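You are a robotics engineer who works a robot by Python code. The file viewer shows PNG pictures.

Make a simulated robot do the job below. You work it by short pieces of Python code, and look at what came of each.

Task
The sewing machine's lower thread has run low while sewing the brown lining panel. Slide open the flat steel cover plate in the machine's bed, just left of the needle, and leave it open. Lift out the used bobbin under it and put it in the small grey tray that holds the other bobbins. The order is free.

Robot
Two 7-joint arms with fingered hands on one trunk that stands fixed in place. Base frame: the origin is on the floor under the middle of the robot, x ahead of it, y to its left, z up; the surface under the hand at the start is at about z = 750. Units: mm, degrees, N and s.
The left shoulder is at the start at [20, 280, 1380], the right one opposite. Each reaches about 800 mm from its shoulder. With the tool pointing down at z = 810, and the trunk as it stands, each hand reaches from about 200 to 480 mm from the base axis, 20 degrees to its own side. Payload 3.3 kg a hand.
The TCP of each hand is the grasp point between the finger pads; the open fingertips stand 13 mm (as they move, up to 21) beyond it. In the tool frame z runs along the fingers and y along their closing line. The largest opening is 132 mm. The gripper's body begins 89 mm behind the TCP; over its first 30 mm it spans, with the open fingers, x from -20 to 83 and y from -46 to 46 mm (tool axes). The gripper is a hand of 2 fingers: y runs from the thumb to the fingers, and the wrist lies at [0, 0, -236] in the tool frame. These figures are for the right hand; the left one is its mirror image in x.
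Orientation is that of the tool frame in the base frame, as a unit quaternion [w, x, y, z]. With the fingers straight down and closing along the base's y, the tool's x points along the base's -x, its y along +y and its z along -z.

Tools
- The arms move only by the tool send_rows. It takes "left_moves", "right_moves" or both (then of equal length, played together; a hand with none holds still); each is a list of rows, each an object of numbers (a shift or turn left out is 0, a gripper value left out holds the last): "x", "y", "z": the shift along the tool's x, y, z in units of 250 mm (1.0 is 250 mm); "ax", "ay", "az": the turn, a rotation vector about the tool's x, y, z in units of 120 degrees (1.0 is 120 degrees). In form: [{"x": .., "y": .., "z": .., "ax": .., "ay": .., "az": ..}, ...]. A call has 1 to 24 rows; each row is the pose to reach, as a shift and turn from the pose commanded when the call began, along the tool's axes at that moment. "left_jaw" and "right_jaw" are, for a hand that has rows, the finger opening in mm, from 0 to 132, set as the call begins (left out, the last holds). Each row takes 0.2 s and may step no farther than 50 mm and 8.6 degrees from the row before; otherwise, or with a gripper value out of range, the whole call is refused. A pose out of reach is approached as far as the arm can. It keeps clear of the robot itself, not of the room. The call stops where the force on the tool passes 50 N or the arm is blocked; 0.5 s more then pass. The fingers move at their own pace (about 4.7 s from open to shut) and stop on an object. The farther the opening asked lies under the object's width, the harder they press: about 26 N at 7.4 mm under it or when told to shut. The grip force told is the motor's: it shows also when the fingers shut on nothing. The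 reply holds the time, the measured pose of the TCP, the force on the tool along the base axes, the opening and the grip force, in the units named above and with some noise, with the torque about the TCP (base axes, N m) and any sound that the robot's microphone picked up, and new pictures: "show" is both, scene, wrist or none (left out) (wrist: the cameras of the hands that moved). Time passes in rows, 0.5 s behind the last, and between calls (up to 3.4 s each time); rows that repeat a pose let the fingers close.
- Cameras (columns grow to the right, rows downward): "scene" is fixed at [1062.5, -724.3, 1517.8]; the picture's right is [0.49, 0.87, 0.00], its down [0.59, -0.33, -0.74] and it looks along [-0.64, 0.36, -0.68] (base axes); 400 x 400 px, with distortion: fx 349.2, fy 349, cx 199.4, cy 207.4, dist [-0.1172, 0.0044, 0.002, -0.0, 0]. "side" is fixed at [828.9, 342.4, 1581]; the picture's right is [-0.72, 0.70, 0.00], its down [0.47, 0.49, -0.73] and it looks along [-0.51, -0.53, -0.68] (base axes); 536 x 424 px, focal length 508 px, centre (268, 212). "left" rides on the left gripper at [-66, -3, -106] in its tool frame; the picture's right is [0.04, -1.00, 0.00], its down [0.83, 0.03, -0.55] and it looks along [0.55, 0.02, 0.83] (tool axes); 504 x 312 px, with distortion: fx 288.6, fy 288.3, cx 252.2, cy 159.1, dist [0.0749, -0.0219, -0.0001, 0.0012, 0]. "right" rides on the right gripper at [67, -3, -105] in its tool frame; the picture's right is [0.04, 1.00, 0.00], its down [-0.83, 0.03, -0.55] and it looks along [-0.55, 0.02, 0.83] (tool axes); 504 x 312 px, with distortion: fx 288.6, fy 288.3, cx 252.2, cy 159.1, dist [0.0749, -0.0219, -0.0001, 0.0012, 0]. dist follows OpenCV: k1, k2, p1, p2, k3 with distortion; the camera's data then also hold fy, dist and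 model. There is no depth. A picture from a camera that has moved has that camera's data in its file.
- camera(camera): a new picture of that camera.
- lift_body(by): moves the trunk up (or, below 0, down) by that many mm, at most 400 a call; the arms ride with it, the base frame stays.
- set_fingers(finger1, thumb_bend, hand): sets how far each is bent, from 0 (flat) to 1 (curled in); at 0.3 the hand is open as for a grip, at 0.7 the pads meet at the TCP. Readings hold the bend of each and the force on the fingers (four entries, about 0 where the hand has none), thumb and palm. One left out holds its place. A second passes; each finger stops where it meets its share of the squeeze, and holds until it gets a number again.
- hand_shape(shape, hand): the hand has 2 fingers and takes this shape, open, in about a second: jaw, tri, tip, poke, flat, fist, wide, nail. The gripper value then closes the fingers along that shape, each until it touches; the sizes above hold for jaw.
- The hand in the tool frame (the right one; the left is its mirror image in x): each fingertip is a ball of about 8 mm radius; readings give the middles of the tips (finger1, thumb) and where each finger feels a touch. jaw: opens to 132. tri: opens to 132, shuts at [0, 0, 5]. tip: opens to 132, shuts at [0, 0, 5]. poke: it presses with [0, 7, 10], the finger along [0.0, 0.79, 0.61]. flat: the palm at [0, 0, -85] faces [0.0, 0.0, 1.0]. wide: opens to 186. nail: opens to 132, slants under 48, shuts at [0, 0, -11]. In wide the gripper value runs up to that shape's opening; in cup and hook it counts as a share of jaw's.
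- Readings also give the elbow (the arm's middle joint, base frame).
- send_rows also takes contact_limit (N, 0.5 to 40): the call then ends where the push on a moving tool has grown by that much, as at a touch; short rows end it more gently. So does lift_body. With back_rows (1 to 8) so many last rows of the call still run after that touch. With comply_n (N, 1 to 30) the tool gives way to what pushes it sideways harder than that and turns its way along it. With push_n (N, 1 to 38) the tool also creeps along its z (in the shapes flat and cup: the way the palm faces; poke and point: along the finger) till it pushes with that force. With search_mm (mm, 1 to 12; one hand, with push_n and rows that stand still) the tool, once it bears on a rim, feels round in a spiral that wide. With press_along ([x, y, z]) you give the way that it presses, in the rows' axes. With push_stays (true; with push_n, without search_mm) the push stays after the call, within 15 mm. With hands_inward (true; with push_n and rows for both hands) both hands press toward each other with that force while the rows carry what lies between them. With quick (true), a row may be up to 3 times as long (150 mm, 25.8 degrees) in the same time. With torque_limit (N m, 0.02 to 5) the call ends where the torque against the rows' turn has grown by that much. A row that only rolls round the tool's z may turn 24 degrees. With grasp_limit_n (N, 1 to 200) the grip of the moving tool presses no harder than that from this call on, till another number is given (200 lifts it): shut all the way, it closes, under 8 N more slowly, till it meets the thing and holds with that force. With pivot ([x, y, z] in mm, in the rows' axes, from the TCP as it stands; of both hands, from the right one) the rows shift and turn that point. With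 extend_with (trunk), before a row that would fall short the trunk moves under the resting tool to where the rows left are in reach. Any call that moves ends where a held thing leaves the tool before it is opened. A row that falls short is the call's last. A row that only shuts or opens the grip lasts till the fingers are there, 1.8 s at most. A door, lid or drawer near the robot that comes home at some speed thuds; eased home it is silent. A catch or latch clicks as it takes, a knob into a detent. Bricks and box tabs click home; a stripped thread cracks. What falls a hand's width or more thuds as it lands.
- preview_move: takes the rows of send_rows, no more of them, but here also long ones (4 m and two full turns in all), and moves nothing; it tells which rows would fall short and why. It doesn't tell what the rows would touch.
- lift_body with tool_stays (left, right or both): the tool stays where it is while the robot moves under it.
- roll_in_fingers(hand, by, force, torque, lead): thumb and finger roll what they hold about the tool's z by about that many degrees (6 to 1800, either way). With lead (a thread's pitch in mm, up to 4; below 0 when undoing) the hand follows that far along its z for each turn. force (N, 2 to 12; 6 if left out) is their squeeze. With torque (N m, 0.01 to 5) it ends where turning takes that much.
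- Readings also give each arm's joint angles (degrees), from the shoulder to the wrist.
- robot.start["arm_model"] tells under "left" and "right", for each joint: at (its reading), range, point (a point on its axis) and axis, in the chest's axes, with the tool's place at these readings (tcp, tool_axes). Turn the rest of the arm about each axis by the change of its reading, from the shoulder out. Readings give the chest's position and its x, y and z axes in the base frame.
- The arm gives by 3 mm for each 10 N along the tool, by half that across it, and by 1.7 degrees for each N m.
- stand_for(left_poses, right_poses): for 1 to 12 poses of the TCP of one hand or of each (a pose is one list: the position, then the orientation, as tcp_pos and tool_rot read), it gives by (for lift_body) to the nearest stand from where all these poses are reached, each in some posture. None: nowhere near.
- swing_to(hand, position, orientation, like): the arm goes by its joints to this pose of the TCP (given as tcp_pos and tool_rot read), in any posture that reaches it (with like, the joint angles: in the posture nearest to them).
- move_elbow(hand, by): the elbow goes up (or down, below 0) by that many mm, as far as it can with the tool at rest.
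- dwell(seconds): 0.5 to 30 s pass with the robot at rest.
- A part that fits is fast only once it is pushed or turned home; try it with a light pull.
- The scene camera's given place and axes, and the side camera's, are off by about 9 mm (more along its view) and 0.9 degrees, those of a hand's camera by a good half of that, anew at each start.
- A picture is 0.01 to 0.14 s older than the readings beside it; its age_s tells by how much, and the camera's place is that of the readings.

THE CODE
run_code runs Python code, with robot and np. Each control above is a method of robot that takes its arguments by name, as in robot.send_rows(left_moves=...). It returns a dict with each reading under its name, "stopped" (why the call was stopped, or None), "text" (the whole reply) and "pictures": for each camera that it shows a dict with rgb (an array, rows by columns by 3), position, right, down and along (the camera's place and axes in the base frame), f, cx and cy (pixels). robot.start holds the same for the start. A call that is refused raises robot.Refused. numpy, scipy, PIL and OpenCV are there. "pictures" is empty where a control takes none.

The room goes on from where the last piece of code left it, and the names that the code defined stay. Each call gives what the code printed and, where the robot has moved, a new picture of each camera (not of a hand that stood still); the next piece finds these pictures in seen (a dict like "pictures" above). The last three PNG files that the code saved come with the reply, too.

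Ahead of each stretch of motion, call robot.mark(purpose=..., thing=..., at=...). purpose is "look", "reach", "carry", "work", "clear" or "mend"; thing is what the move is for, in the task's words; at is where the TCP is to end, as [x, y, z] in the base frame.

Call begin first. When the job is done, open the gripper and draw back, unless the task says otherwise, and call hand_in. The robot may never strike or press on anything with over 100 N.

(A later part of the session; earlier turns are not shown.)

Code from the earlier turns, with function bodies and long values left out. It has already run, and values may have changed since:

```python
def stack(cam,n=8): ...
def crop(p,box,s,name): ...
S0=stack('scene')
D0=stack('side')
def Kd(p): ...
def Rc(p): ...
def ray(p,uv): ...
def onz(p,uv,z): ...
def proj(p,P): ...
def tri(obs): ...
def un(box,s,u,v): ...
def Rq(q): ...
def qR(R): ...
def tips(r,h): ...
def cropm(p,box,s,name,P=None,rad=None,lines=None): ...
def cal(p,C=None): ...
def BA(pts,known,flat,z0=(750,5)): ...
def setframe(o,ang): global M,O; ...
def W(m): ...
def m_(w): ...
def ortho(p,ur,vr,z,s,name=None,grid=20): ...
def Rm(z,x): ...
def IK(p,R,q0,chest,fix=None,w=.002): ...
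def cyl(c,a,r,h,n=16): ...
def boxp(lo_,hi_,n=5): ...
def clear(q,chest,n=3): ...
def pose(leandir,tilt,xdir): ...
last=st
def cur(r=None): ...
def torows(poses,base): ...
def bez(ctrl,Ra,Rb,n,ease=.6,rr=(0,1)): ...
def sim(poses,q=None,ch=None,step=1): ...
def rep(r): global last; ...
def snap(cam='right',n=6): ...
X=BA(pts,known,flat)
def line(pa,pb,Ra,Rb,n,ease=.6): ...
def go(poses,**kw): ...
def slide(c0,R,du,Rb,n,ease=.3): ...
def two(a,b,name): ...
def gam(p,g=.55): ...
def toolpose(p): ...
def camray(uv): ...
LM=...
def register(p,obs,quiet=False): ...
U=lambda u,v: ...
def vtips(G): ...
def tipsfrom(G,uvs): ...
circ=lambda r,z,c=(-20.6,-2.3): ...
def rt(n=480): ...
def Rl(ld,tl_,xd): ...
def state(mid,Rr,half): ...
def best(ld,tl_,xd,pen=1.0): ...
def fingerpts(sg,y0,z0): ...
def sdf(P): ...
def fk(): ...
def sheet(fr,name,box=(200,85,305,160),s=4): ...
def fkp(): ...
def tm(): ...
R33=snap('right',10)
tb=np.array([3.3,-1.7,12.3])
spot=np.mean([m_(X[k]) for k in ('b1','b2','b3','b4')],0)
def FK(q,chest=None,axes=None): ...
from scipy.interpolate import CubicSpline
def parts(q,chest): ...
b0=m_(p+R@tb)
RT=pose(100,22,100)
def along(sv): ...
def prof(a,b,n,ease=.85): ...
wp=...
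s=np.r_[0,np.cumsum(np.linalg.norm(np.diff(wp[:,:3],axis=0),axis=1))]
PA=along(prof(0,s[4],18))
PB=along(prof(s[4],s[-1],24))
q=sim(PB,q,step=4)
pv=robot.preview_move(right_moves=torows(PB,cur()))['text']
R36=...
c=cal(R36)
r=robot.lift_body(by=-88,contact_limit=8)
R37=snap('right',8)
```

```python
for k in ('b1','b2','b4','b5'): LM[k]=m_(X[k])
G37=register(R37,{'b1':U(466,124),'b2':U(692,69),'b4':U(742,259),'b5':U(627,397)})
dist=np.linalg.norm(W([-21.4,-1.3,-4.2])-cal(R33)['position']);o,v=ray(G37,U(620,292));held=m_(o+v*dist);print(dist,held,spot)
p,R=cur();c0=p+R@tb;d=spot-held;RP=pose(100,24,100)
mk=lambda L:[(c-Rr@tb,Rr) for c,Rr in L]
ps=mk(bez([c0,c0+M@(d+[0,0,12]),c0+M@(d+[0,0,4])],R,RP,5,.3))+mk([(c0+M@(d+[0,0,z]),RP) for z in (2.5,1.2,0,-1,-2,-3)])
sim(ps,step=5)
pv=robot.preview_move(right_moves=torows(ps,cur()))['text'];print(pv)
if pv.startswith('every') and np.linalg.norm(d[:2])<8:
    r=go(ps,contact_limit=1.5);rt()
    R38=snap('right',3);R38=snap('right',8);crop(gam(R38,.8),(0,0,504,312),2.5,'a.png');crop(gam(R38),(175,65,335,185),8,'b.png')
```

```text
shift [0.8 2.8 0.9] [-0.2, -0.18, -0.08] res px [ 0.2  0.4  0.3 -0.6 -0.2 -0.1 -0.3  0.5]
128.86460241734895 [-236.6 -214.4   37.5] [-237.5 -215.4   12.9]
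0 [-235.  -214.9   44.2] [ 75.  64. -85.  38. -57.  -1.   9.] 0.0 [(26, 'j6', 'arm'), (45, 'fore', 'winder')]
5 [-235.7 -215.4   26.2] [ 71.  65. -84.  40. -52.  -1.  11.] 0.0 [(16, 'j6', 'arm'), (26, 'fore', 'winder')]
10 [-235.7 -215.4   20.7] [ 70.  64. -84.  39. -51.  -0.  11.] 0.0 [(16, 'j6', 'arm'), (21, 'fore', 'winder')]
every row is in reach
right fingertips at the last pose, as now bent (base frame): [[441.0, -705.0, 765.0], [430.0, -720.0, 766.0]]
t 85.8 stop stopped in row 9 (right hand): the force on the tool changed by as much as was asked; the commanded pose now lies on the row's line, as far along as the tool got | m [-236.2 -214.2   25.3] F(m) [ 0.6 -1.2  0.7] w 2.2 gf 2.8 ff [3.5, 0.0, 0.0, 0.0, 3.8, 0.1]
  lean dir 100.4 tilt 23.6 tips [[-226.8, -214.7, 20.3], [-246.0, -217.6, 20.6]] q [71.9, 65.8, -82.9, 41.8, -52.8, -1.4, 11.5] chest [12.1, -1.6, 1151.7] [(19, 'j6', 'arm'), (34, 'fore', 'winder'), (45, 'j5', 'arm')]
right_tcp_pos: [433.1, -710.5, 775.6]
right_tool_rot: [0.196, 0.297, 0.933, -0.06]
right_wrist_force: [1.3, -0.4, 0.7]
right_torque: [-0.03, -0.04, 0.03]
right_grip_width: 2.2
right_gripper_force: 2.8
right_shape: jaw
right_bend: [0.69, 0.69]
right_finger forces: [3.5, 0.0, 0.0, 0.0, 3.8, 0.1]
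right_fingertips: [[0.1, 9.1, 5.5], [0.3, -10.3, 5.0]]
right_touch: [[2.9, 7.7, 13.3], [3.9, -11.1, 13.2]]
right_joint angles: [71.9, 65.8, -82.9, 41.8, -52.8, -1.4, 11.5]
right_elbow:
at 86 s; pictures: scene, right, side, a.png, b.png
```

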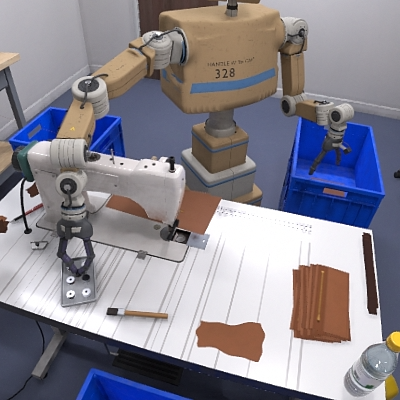

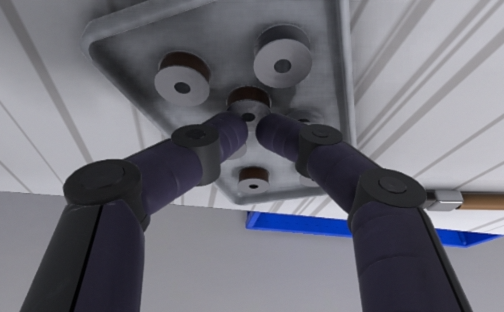

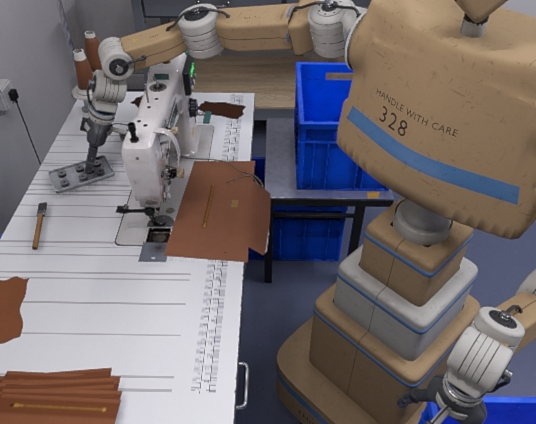

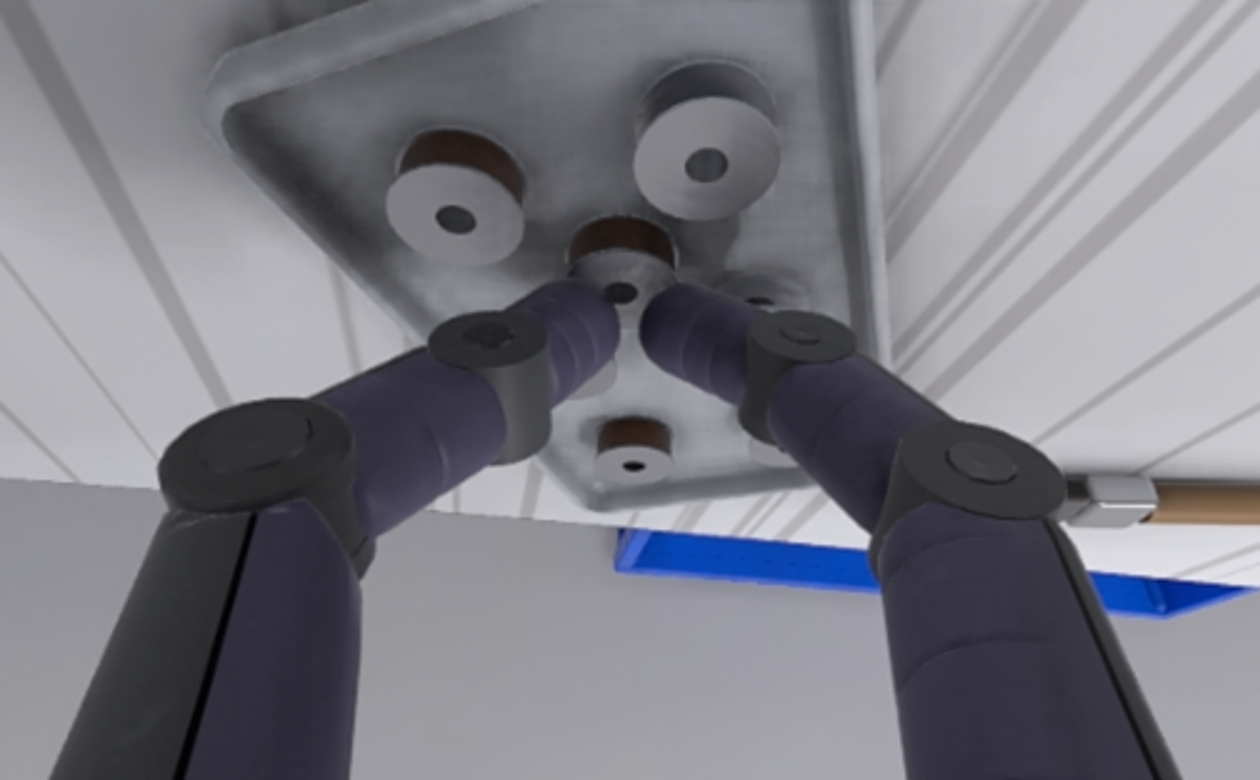

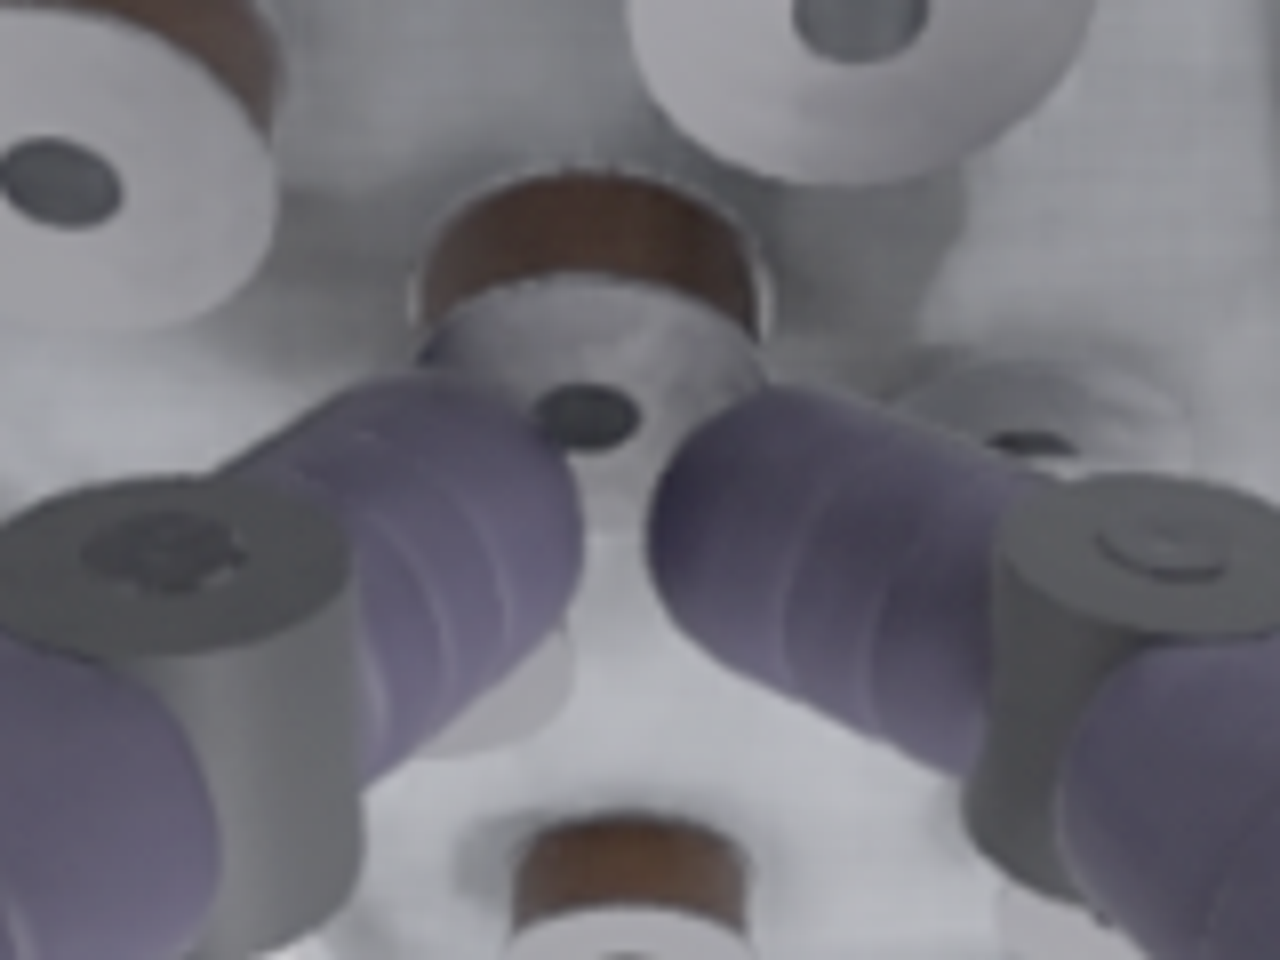

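```python
p,R=cur()
robot.mark(purpose='clear',thing='used bobbin',at=(p+[0,0,260]).tolist())
r=go([(p,R)],right_jaw=13,grasp_limit_n=200);rt()
if max(r['right_finger forces'])<0.6 and r['right_grip_width']>8:
    p,R=cur()
    r=go(line(p,p+[0,0,35],R,R,4),right_jaw=50)
    R39=snap('right',4);R39=snap('right',4);crop(gam(R39,.8),(0,0,504,312),2.5,'a.png')
    print([clear(last['right_joint angles'],np.array(last['chest position'])+[0,0,b],1) for b in (0,50,100,150,225)])
```

```text
t 86.6 stop None | m [-236.2 -214.2   25.2] F(m) [-0.5 -0.5  0.9] w 12.7 gf 0.1 ff [0.0, 0.0, 0.1, 0.1, 0.0, 0.1]
  lean dir 100.4 tilt 23.6 tips [[-222.4, -214.1, 20.8], [-250.1, -218.9, 21.3]] q [71.9, 65.8, -82.9, 41.9, -52.7, -1.5, 11.5] chest [12.1, -1.6, 1151.7] [(19, 'j6', 'arm'), (34, 'fore', 'winder'), (45, 'j5', 'arm')]
right_tcp_pos: [433.1, -710.5, 775.5]
right_tool_rot: [0.196, 0.297, 0.933, -0.06]
right_wrist_force: [0.0, -0.7, 0.9]
right_mean force: [-0.37, 0.06, -0.17]
right_torque: [-0.02, -0.03, 0.0]
right_grip_width: 12.7
right_gripper_force: 0.1
right_shape: jaw
right_bend: [0.66, 0.66]
right_finger forces: [0.0, 0.0, 0.1, 0.1, 0.0, 0.1]
right_fingertips: [[-0.3, 13.5, 5.0], [-0.5, -14.6, 4.4]]
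right_joint angles: [71.9, 65.8, -82.9, 41.9, -52.7, -1.5, 11.5]
right_elbow: [162.6, -5
t 87.8 stop None | m [-235.7 -215.3   60.5] F(m) [ 0.6  0.7 -0.1] w 50.1 gf 0.1 ff [0.0, 0.0, 0.1, 0.0, 0.0, 0.0]
  lean dir 100.5 tilt 23.8 tips [[-202.7, -212.2, 55.4], [-268.6, -222.2, 56.6]] q [77.2, 68.5, -81.8, 45.7, -58.6, -4.5, 11.2] chest [12.0, -1.6, 1151.8] [(32, 'j6', 'arm'), (43, 'cam', 'arm'), (56, 'flange', 'arm')]
[[(32, 'j6', 'arm')], [(43, 'cam', 'arm')], [(44, 'cam', 'arm')], [(64, 'cam', 'arm')], [(112, 'cam', 'pin')]]
at 88 s; pictures: scene, right, side, a.png
```

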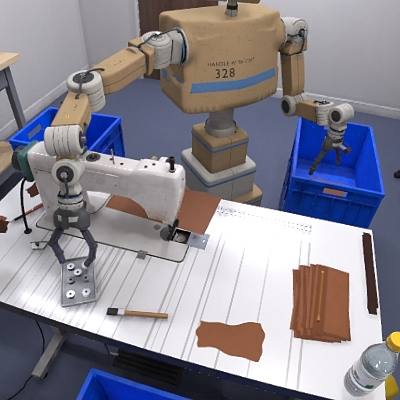

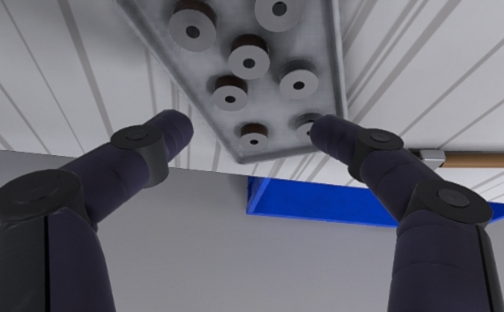

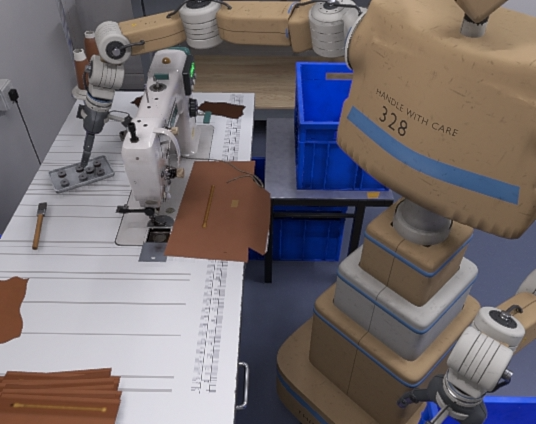

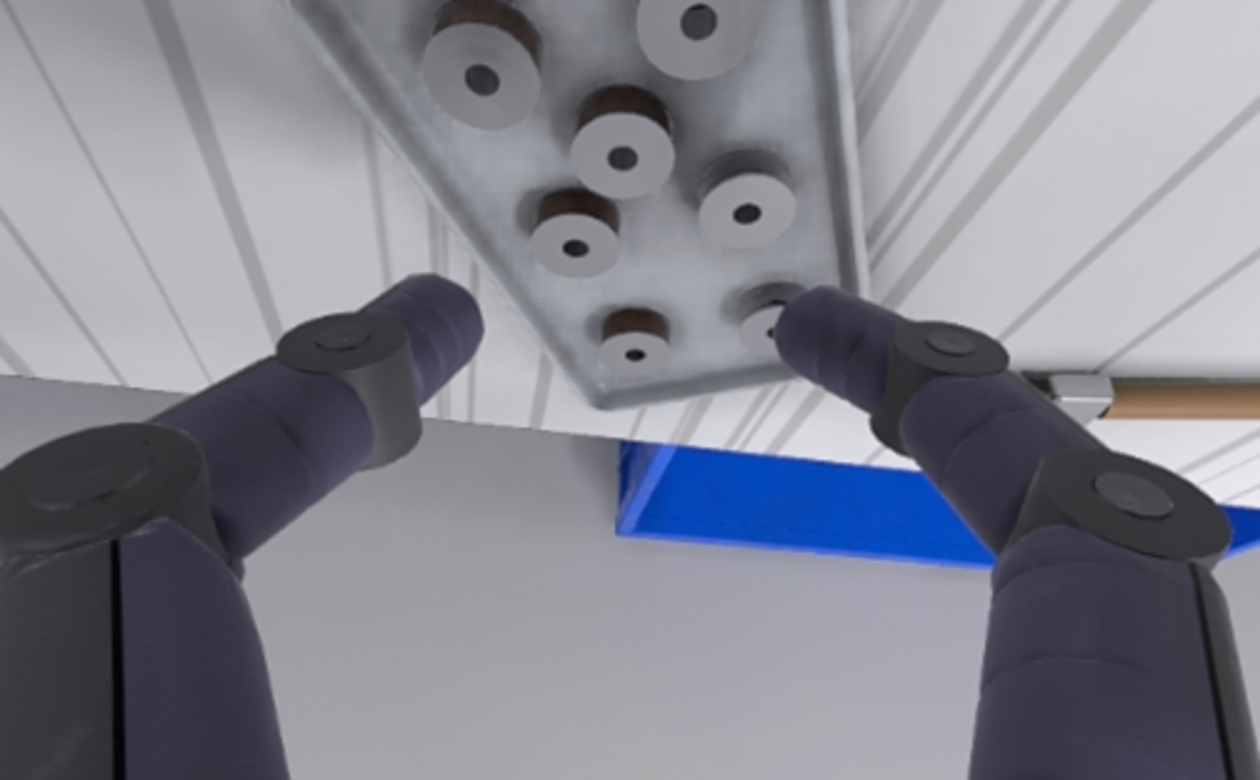

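```python
r=robot.lift_body(by=225);rep(r)
SF=snap('scene',10);DF=snap('side',10)
two(ortho(cal(D0),(-280,100),(-110,270),1.7,1.7,None,40),ortho(cal(DF),(-280,100),(-110,270),1.7,1.7,None,40),'a.png')
two(cropm(S0,(0,120,240,360),2.7,None),cropm(SF,(0,120,240,360),2.7,None),'b.png')
two(ortho(gam(cal(SF),.7),(-70,80),(-55,55),1.7,4.3,None,10),ortho(gam(cal(DF),.7),(-70,80),(-55,55),1.7,4.3,None,10),'c.png')
```

```text
t 91.1 stop None | m [-235.5 -214.9  286.2] F(m) [-0.1 -0.4  0.2] w 50.1 gf 0.0 ff [0.0, 0.0, 0.0, 0.0, 0.1, 0.0]
  lean dir 100.4 tilt 23.6 tips [[-202.5, -211.8, 281.0], [-268.4, -221.9, 282.3]] q [66.0, 64.6, -58.5, 38.0, -63.2, -14.5, -0.5] chest [5.1, -3.6, 1377.0] [(105, 'cam', 'pin'), (144, 'palm', 'pin'), (145, 'bob', 'arm')]
at 91 s; pictures: scene, right, left, side, a.png, b.png, c.png
```

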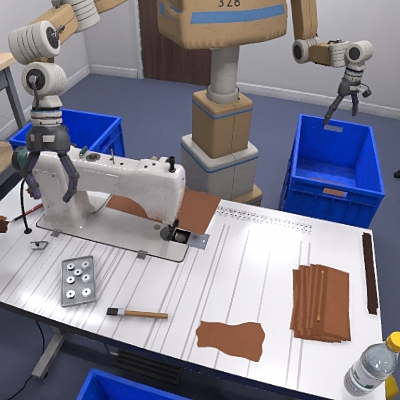

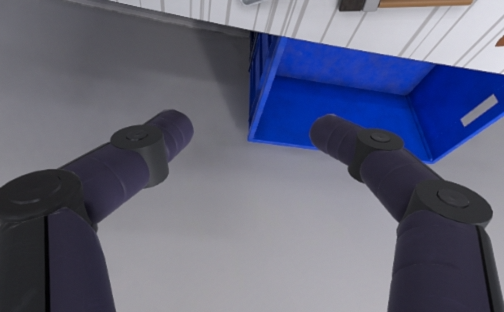

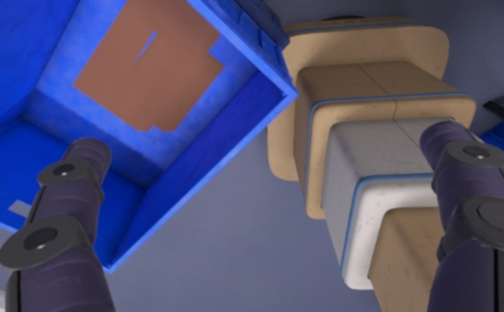

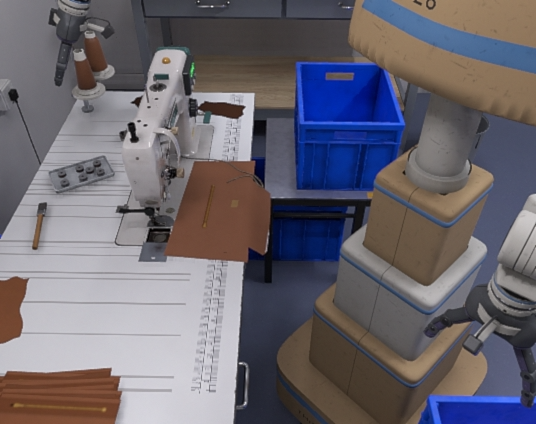

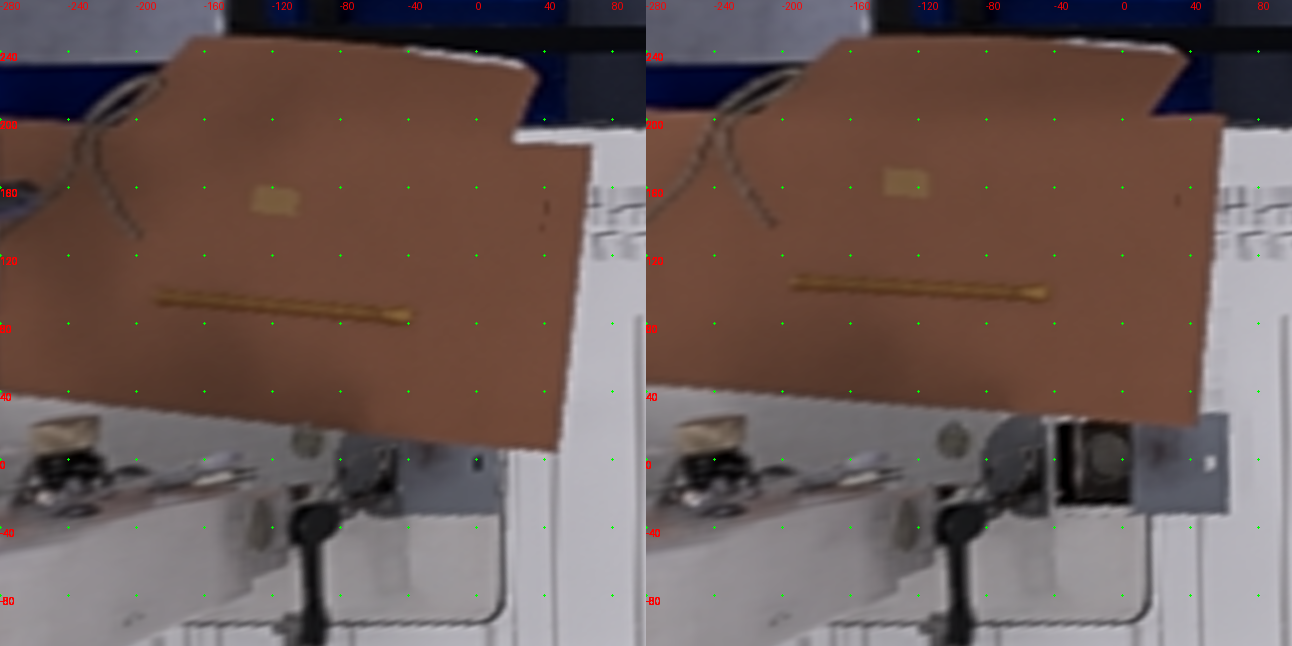

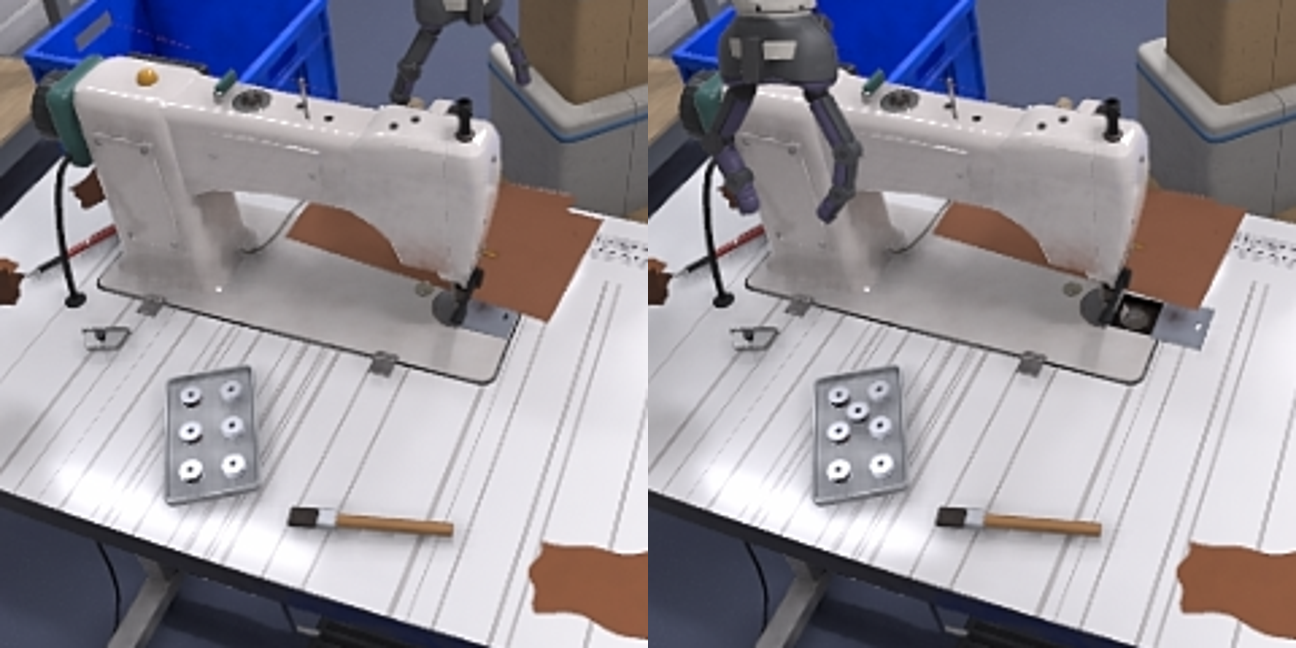

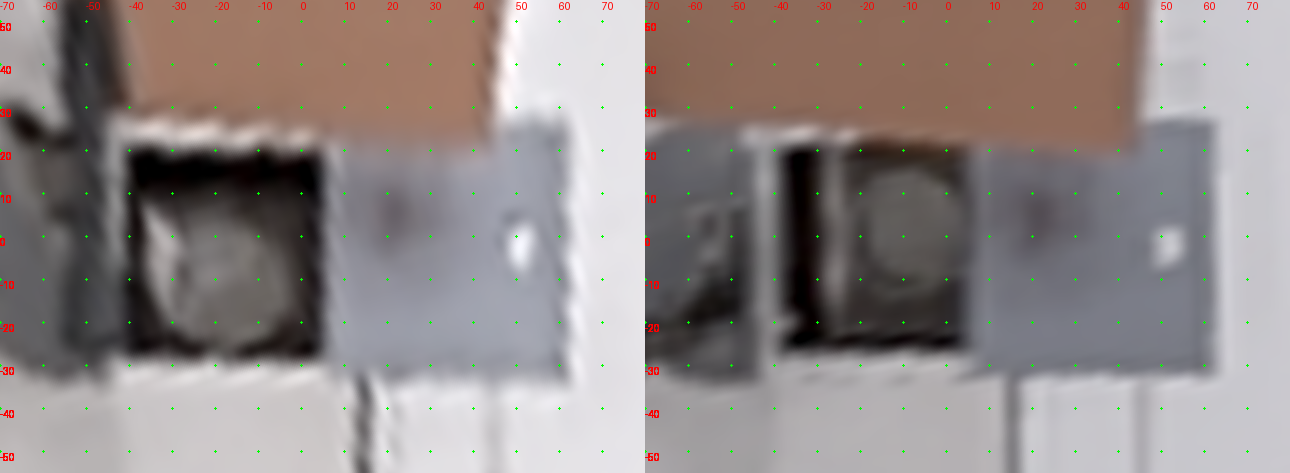

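Request:
hand_in()

```text
Handed in.
```

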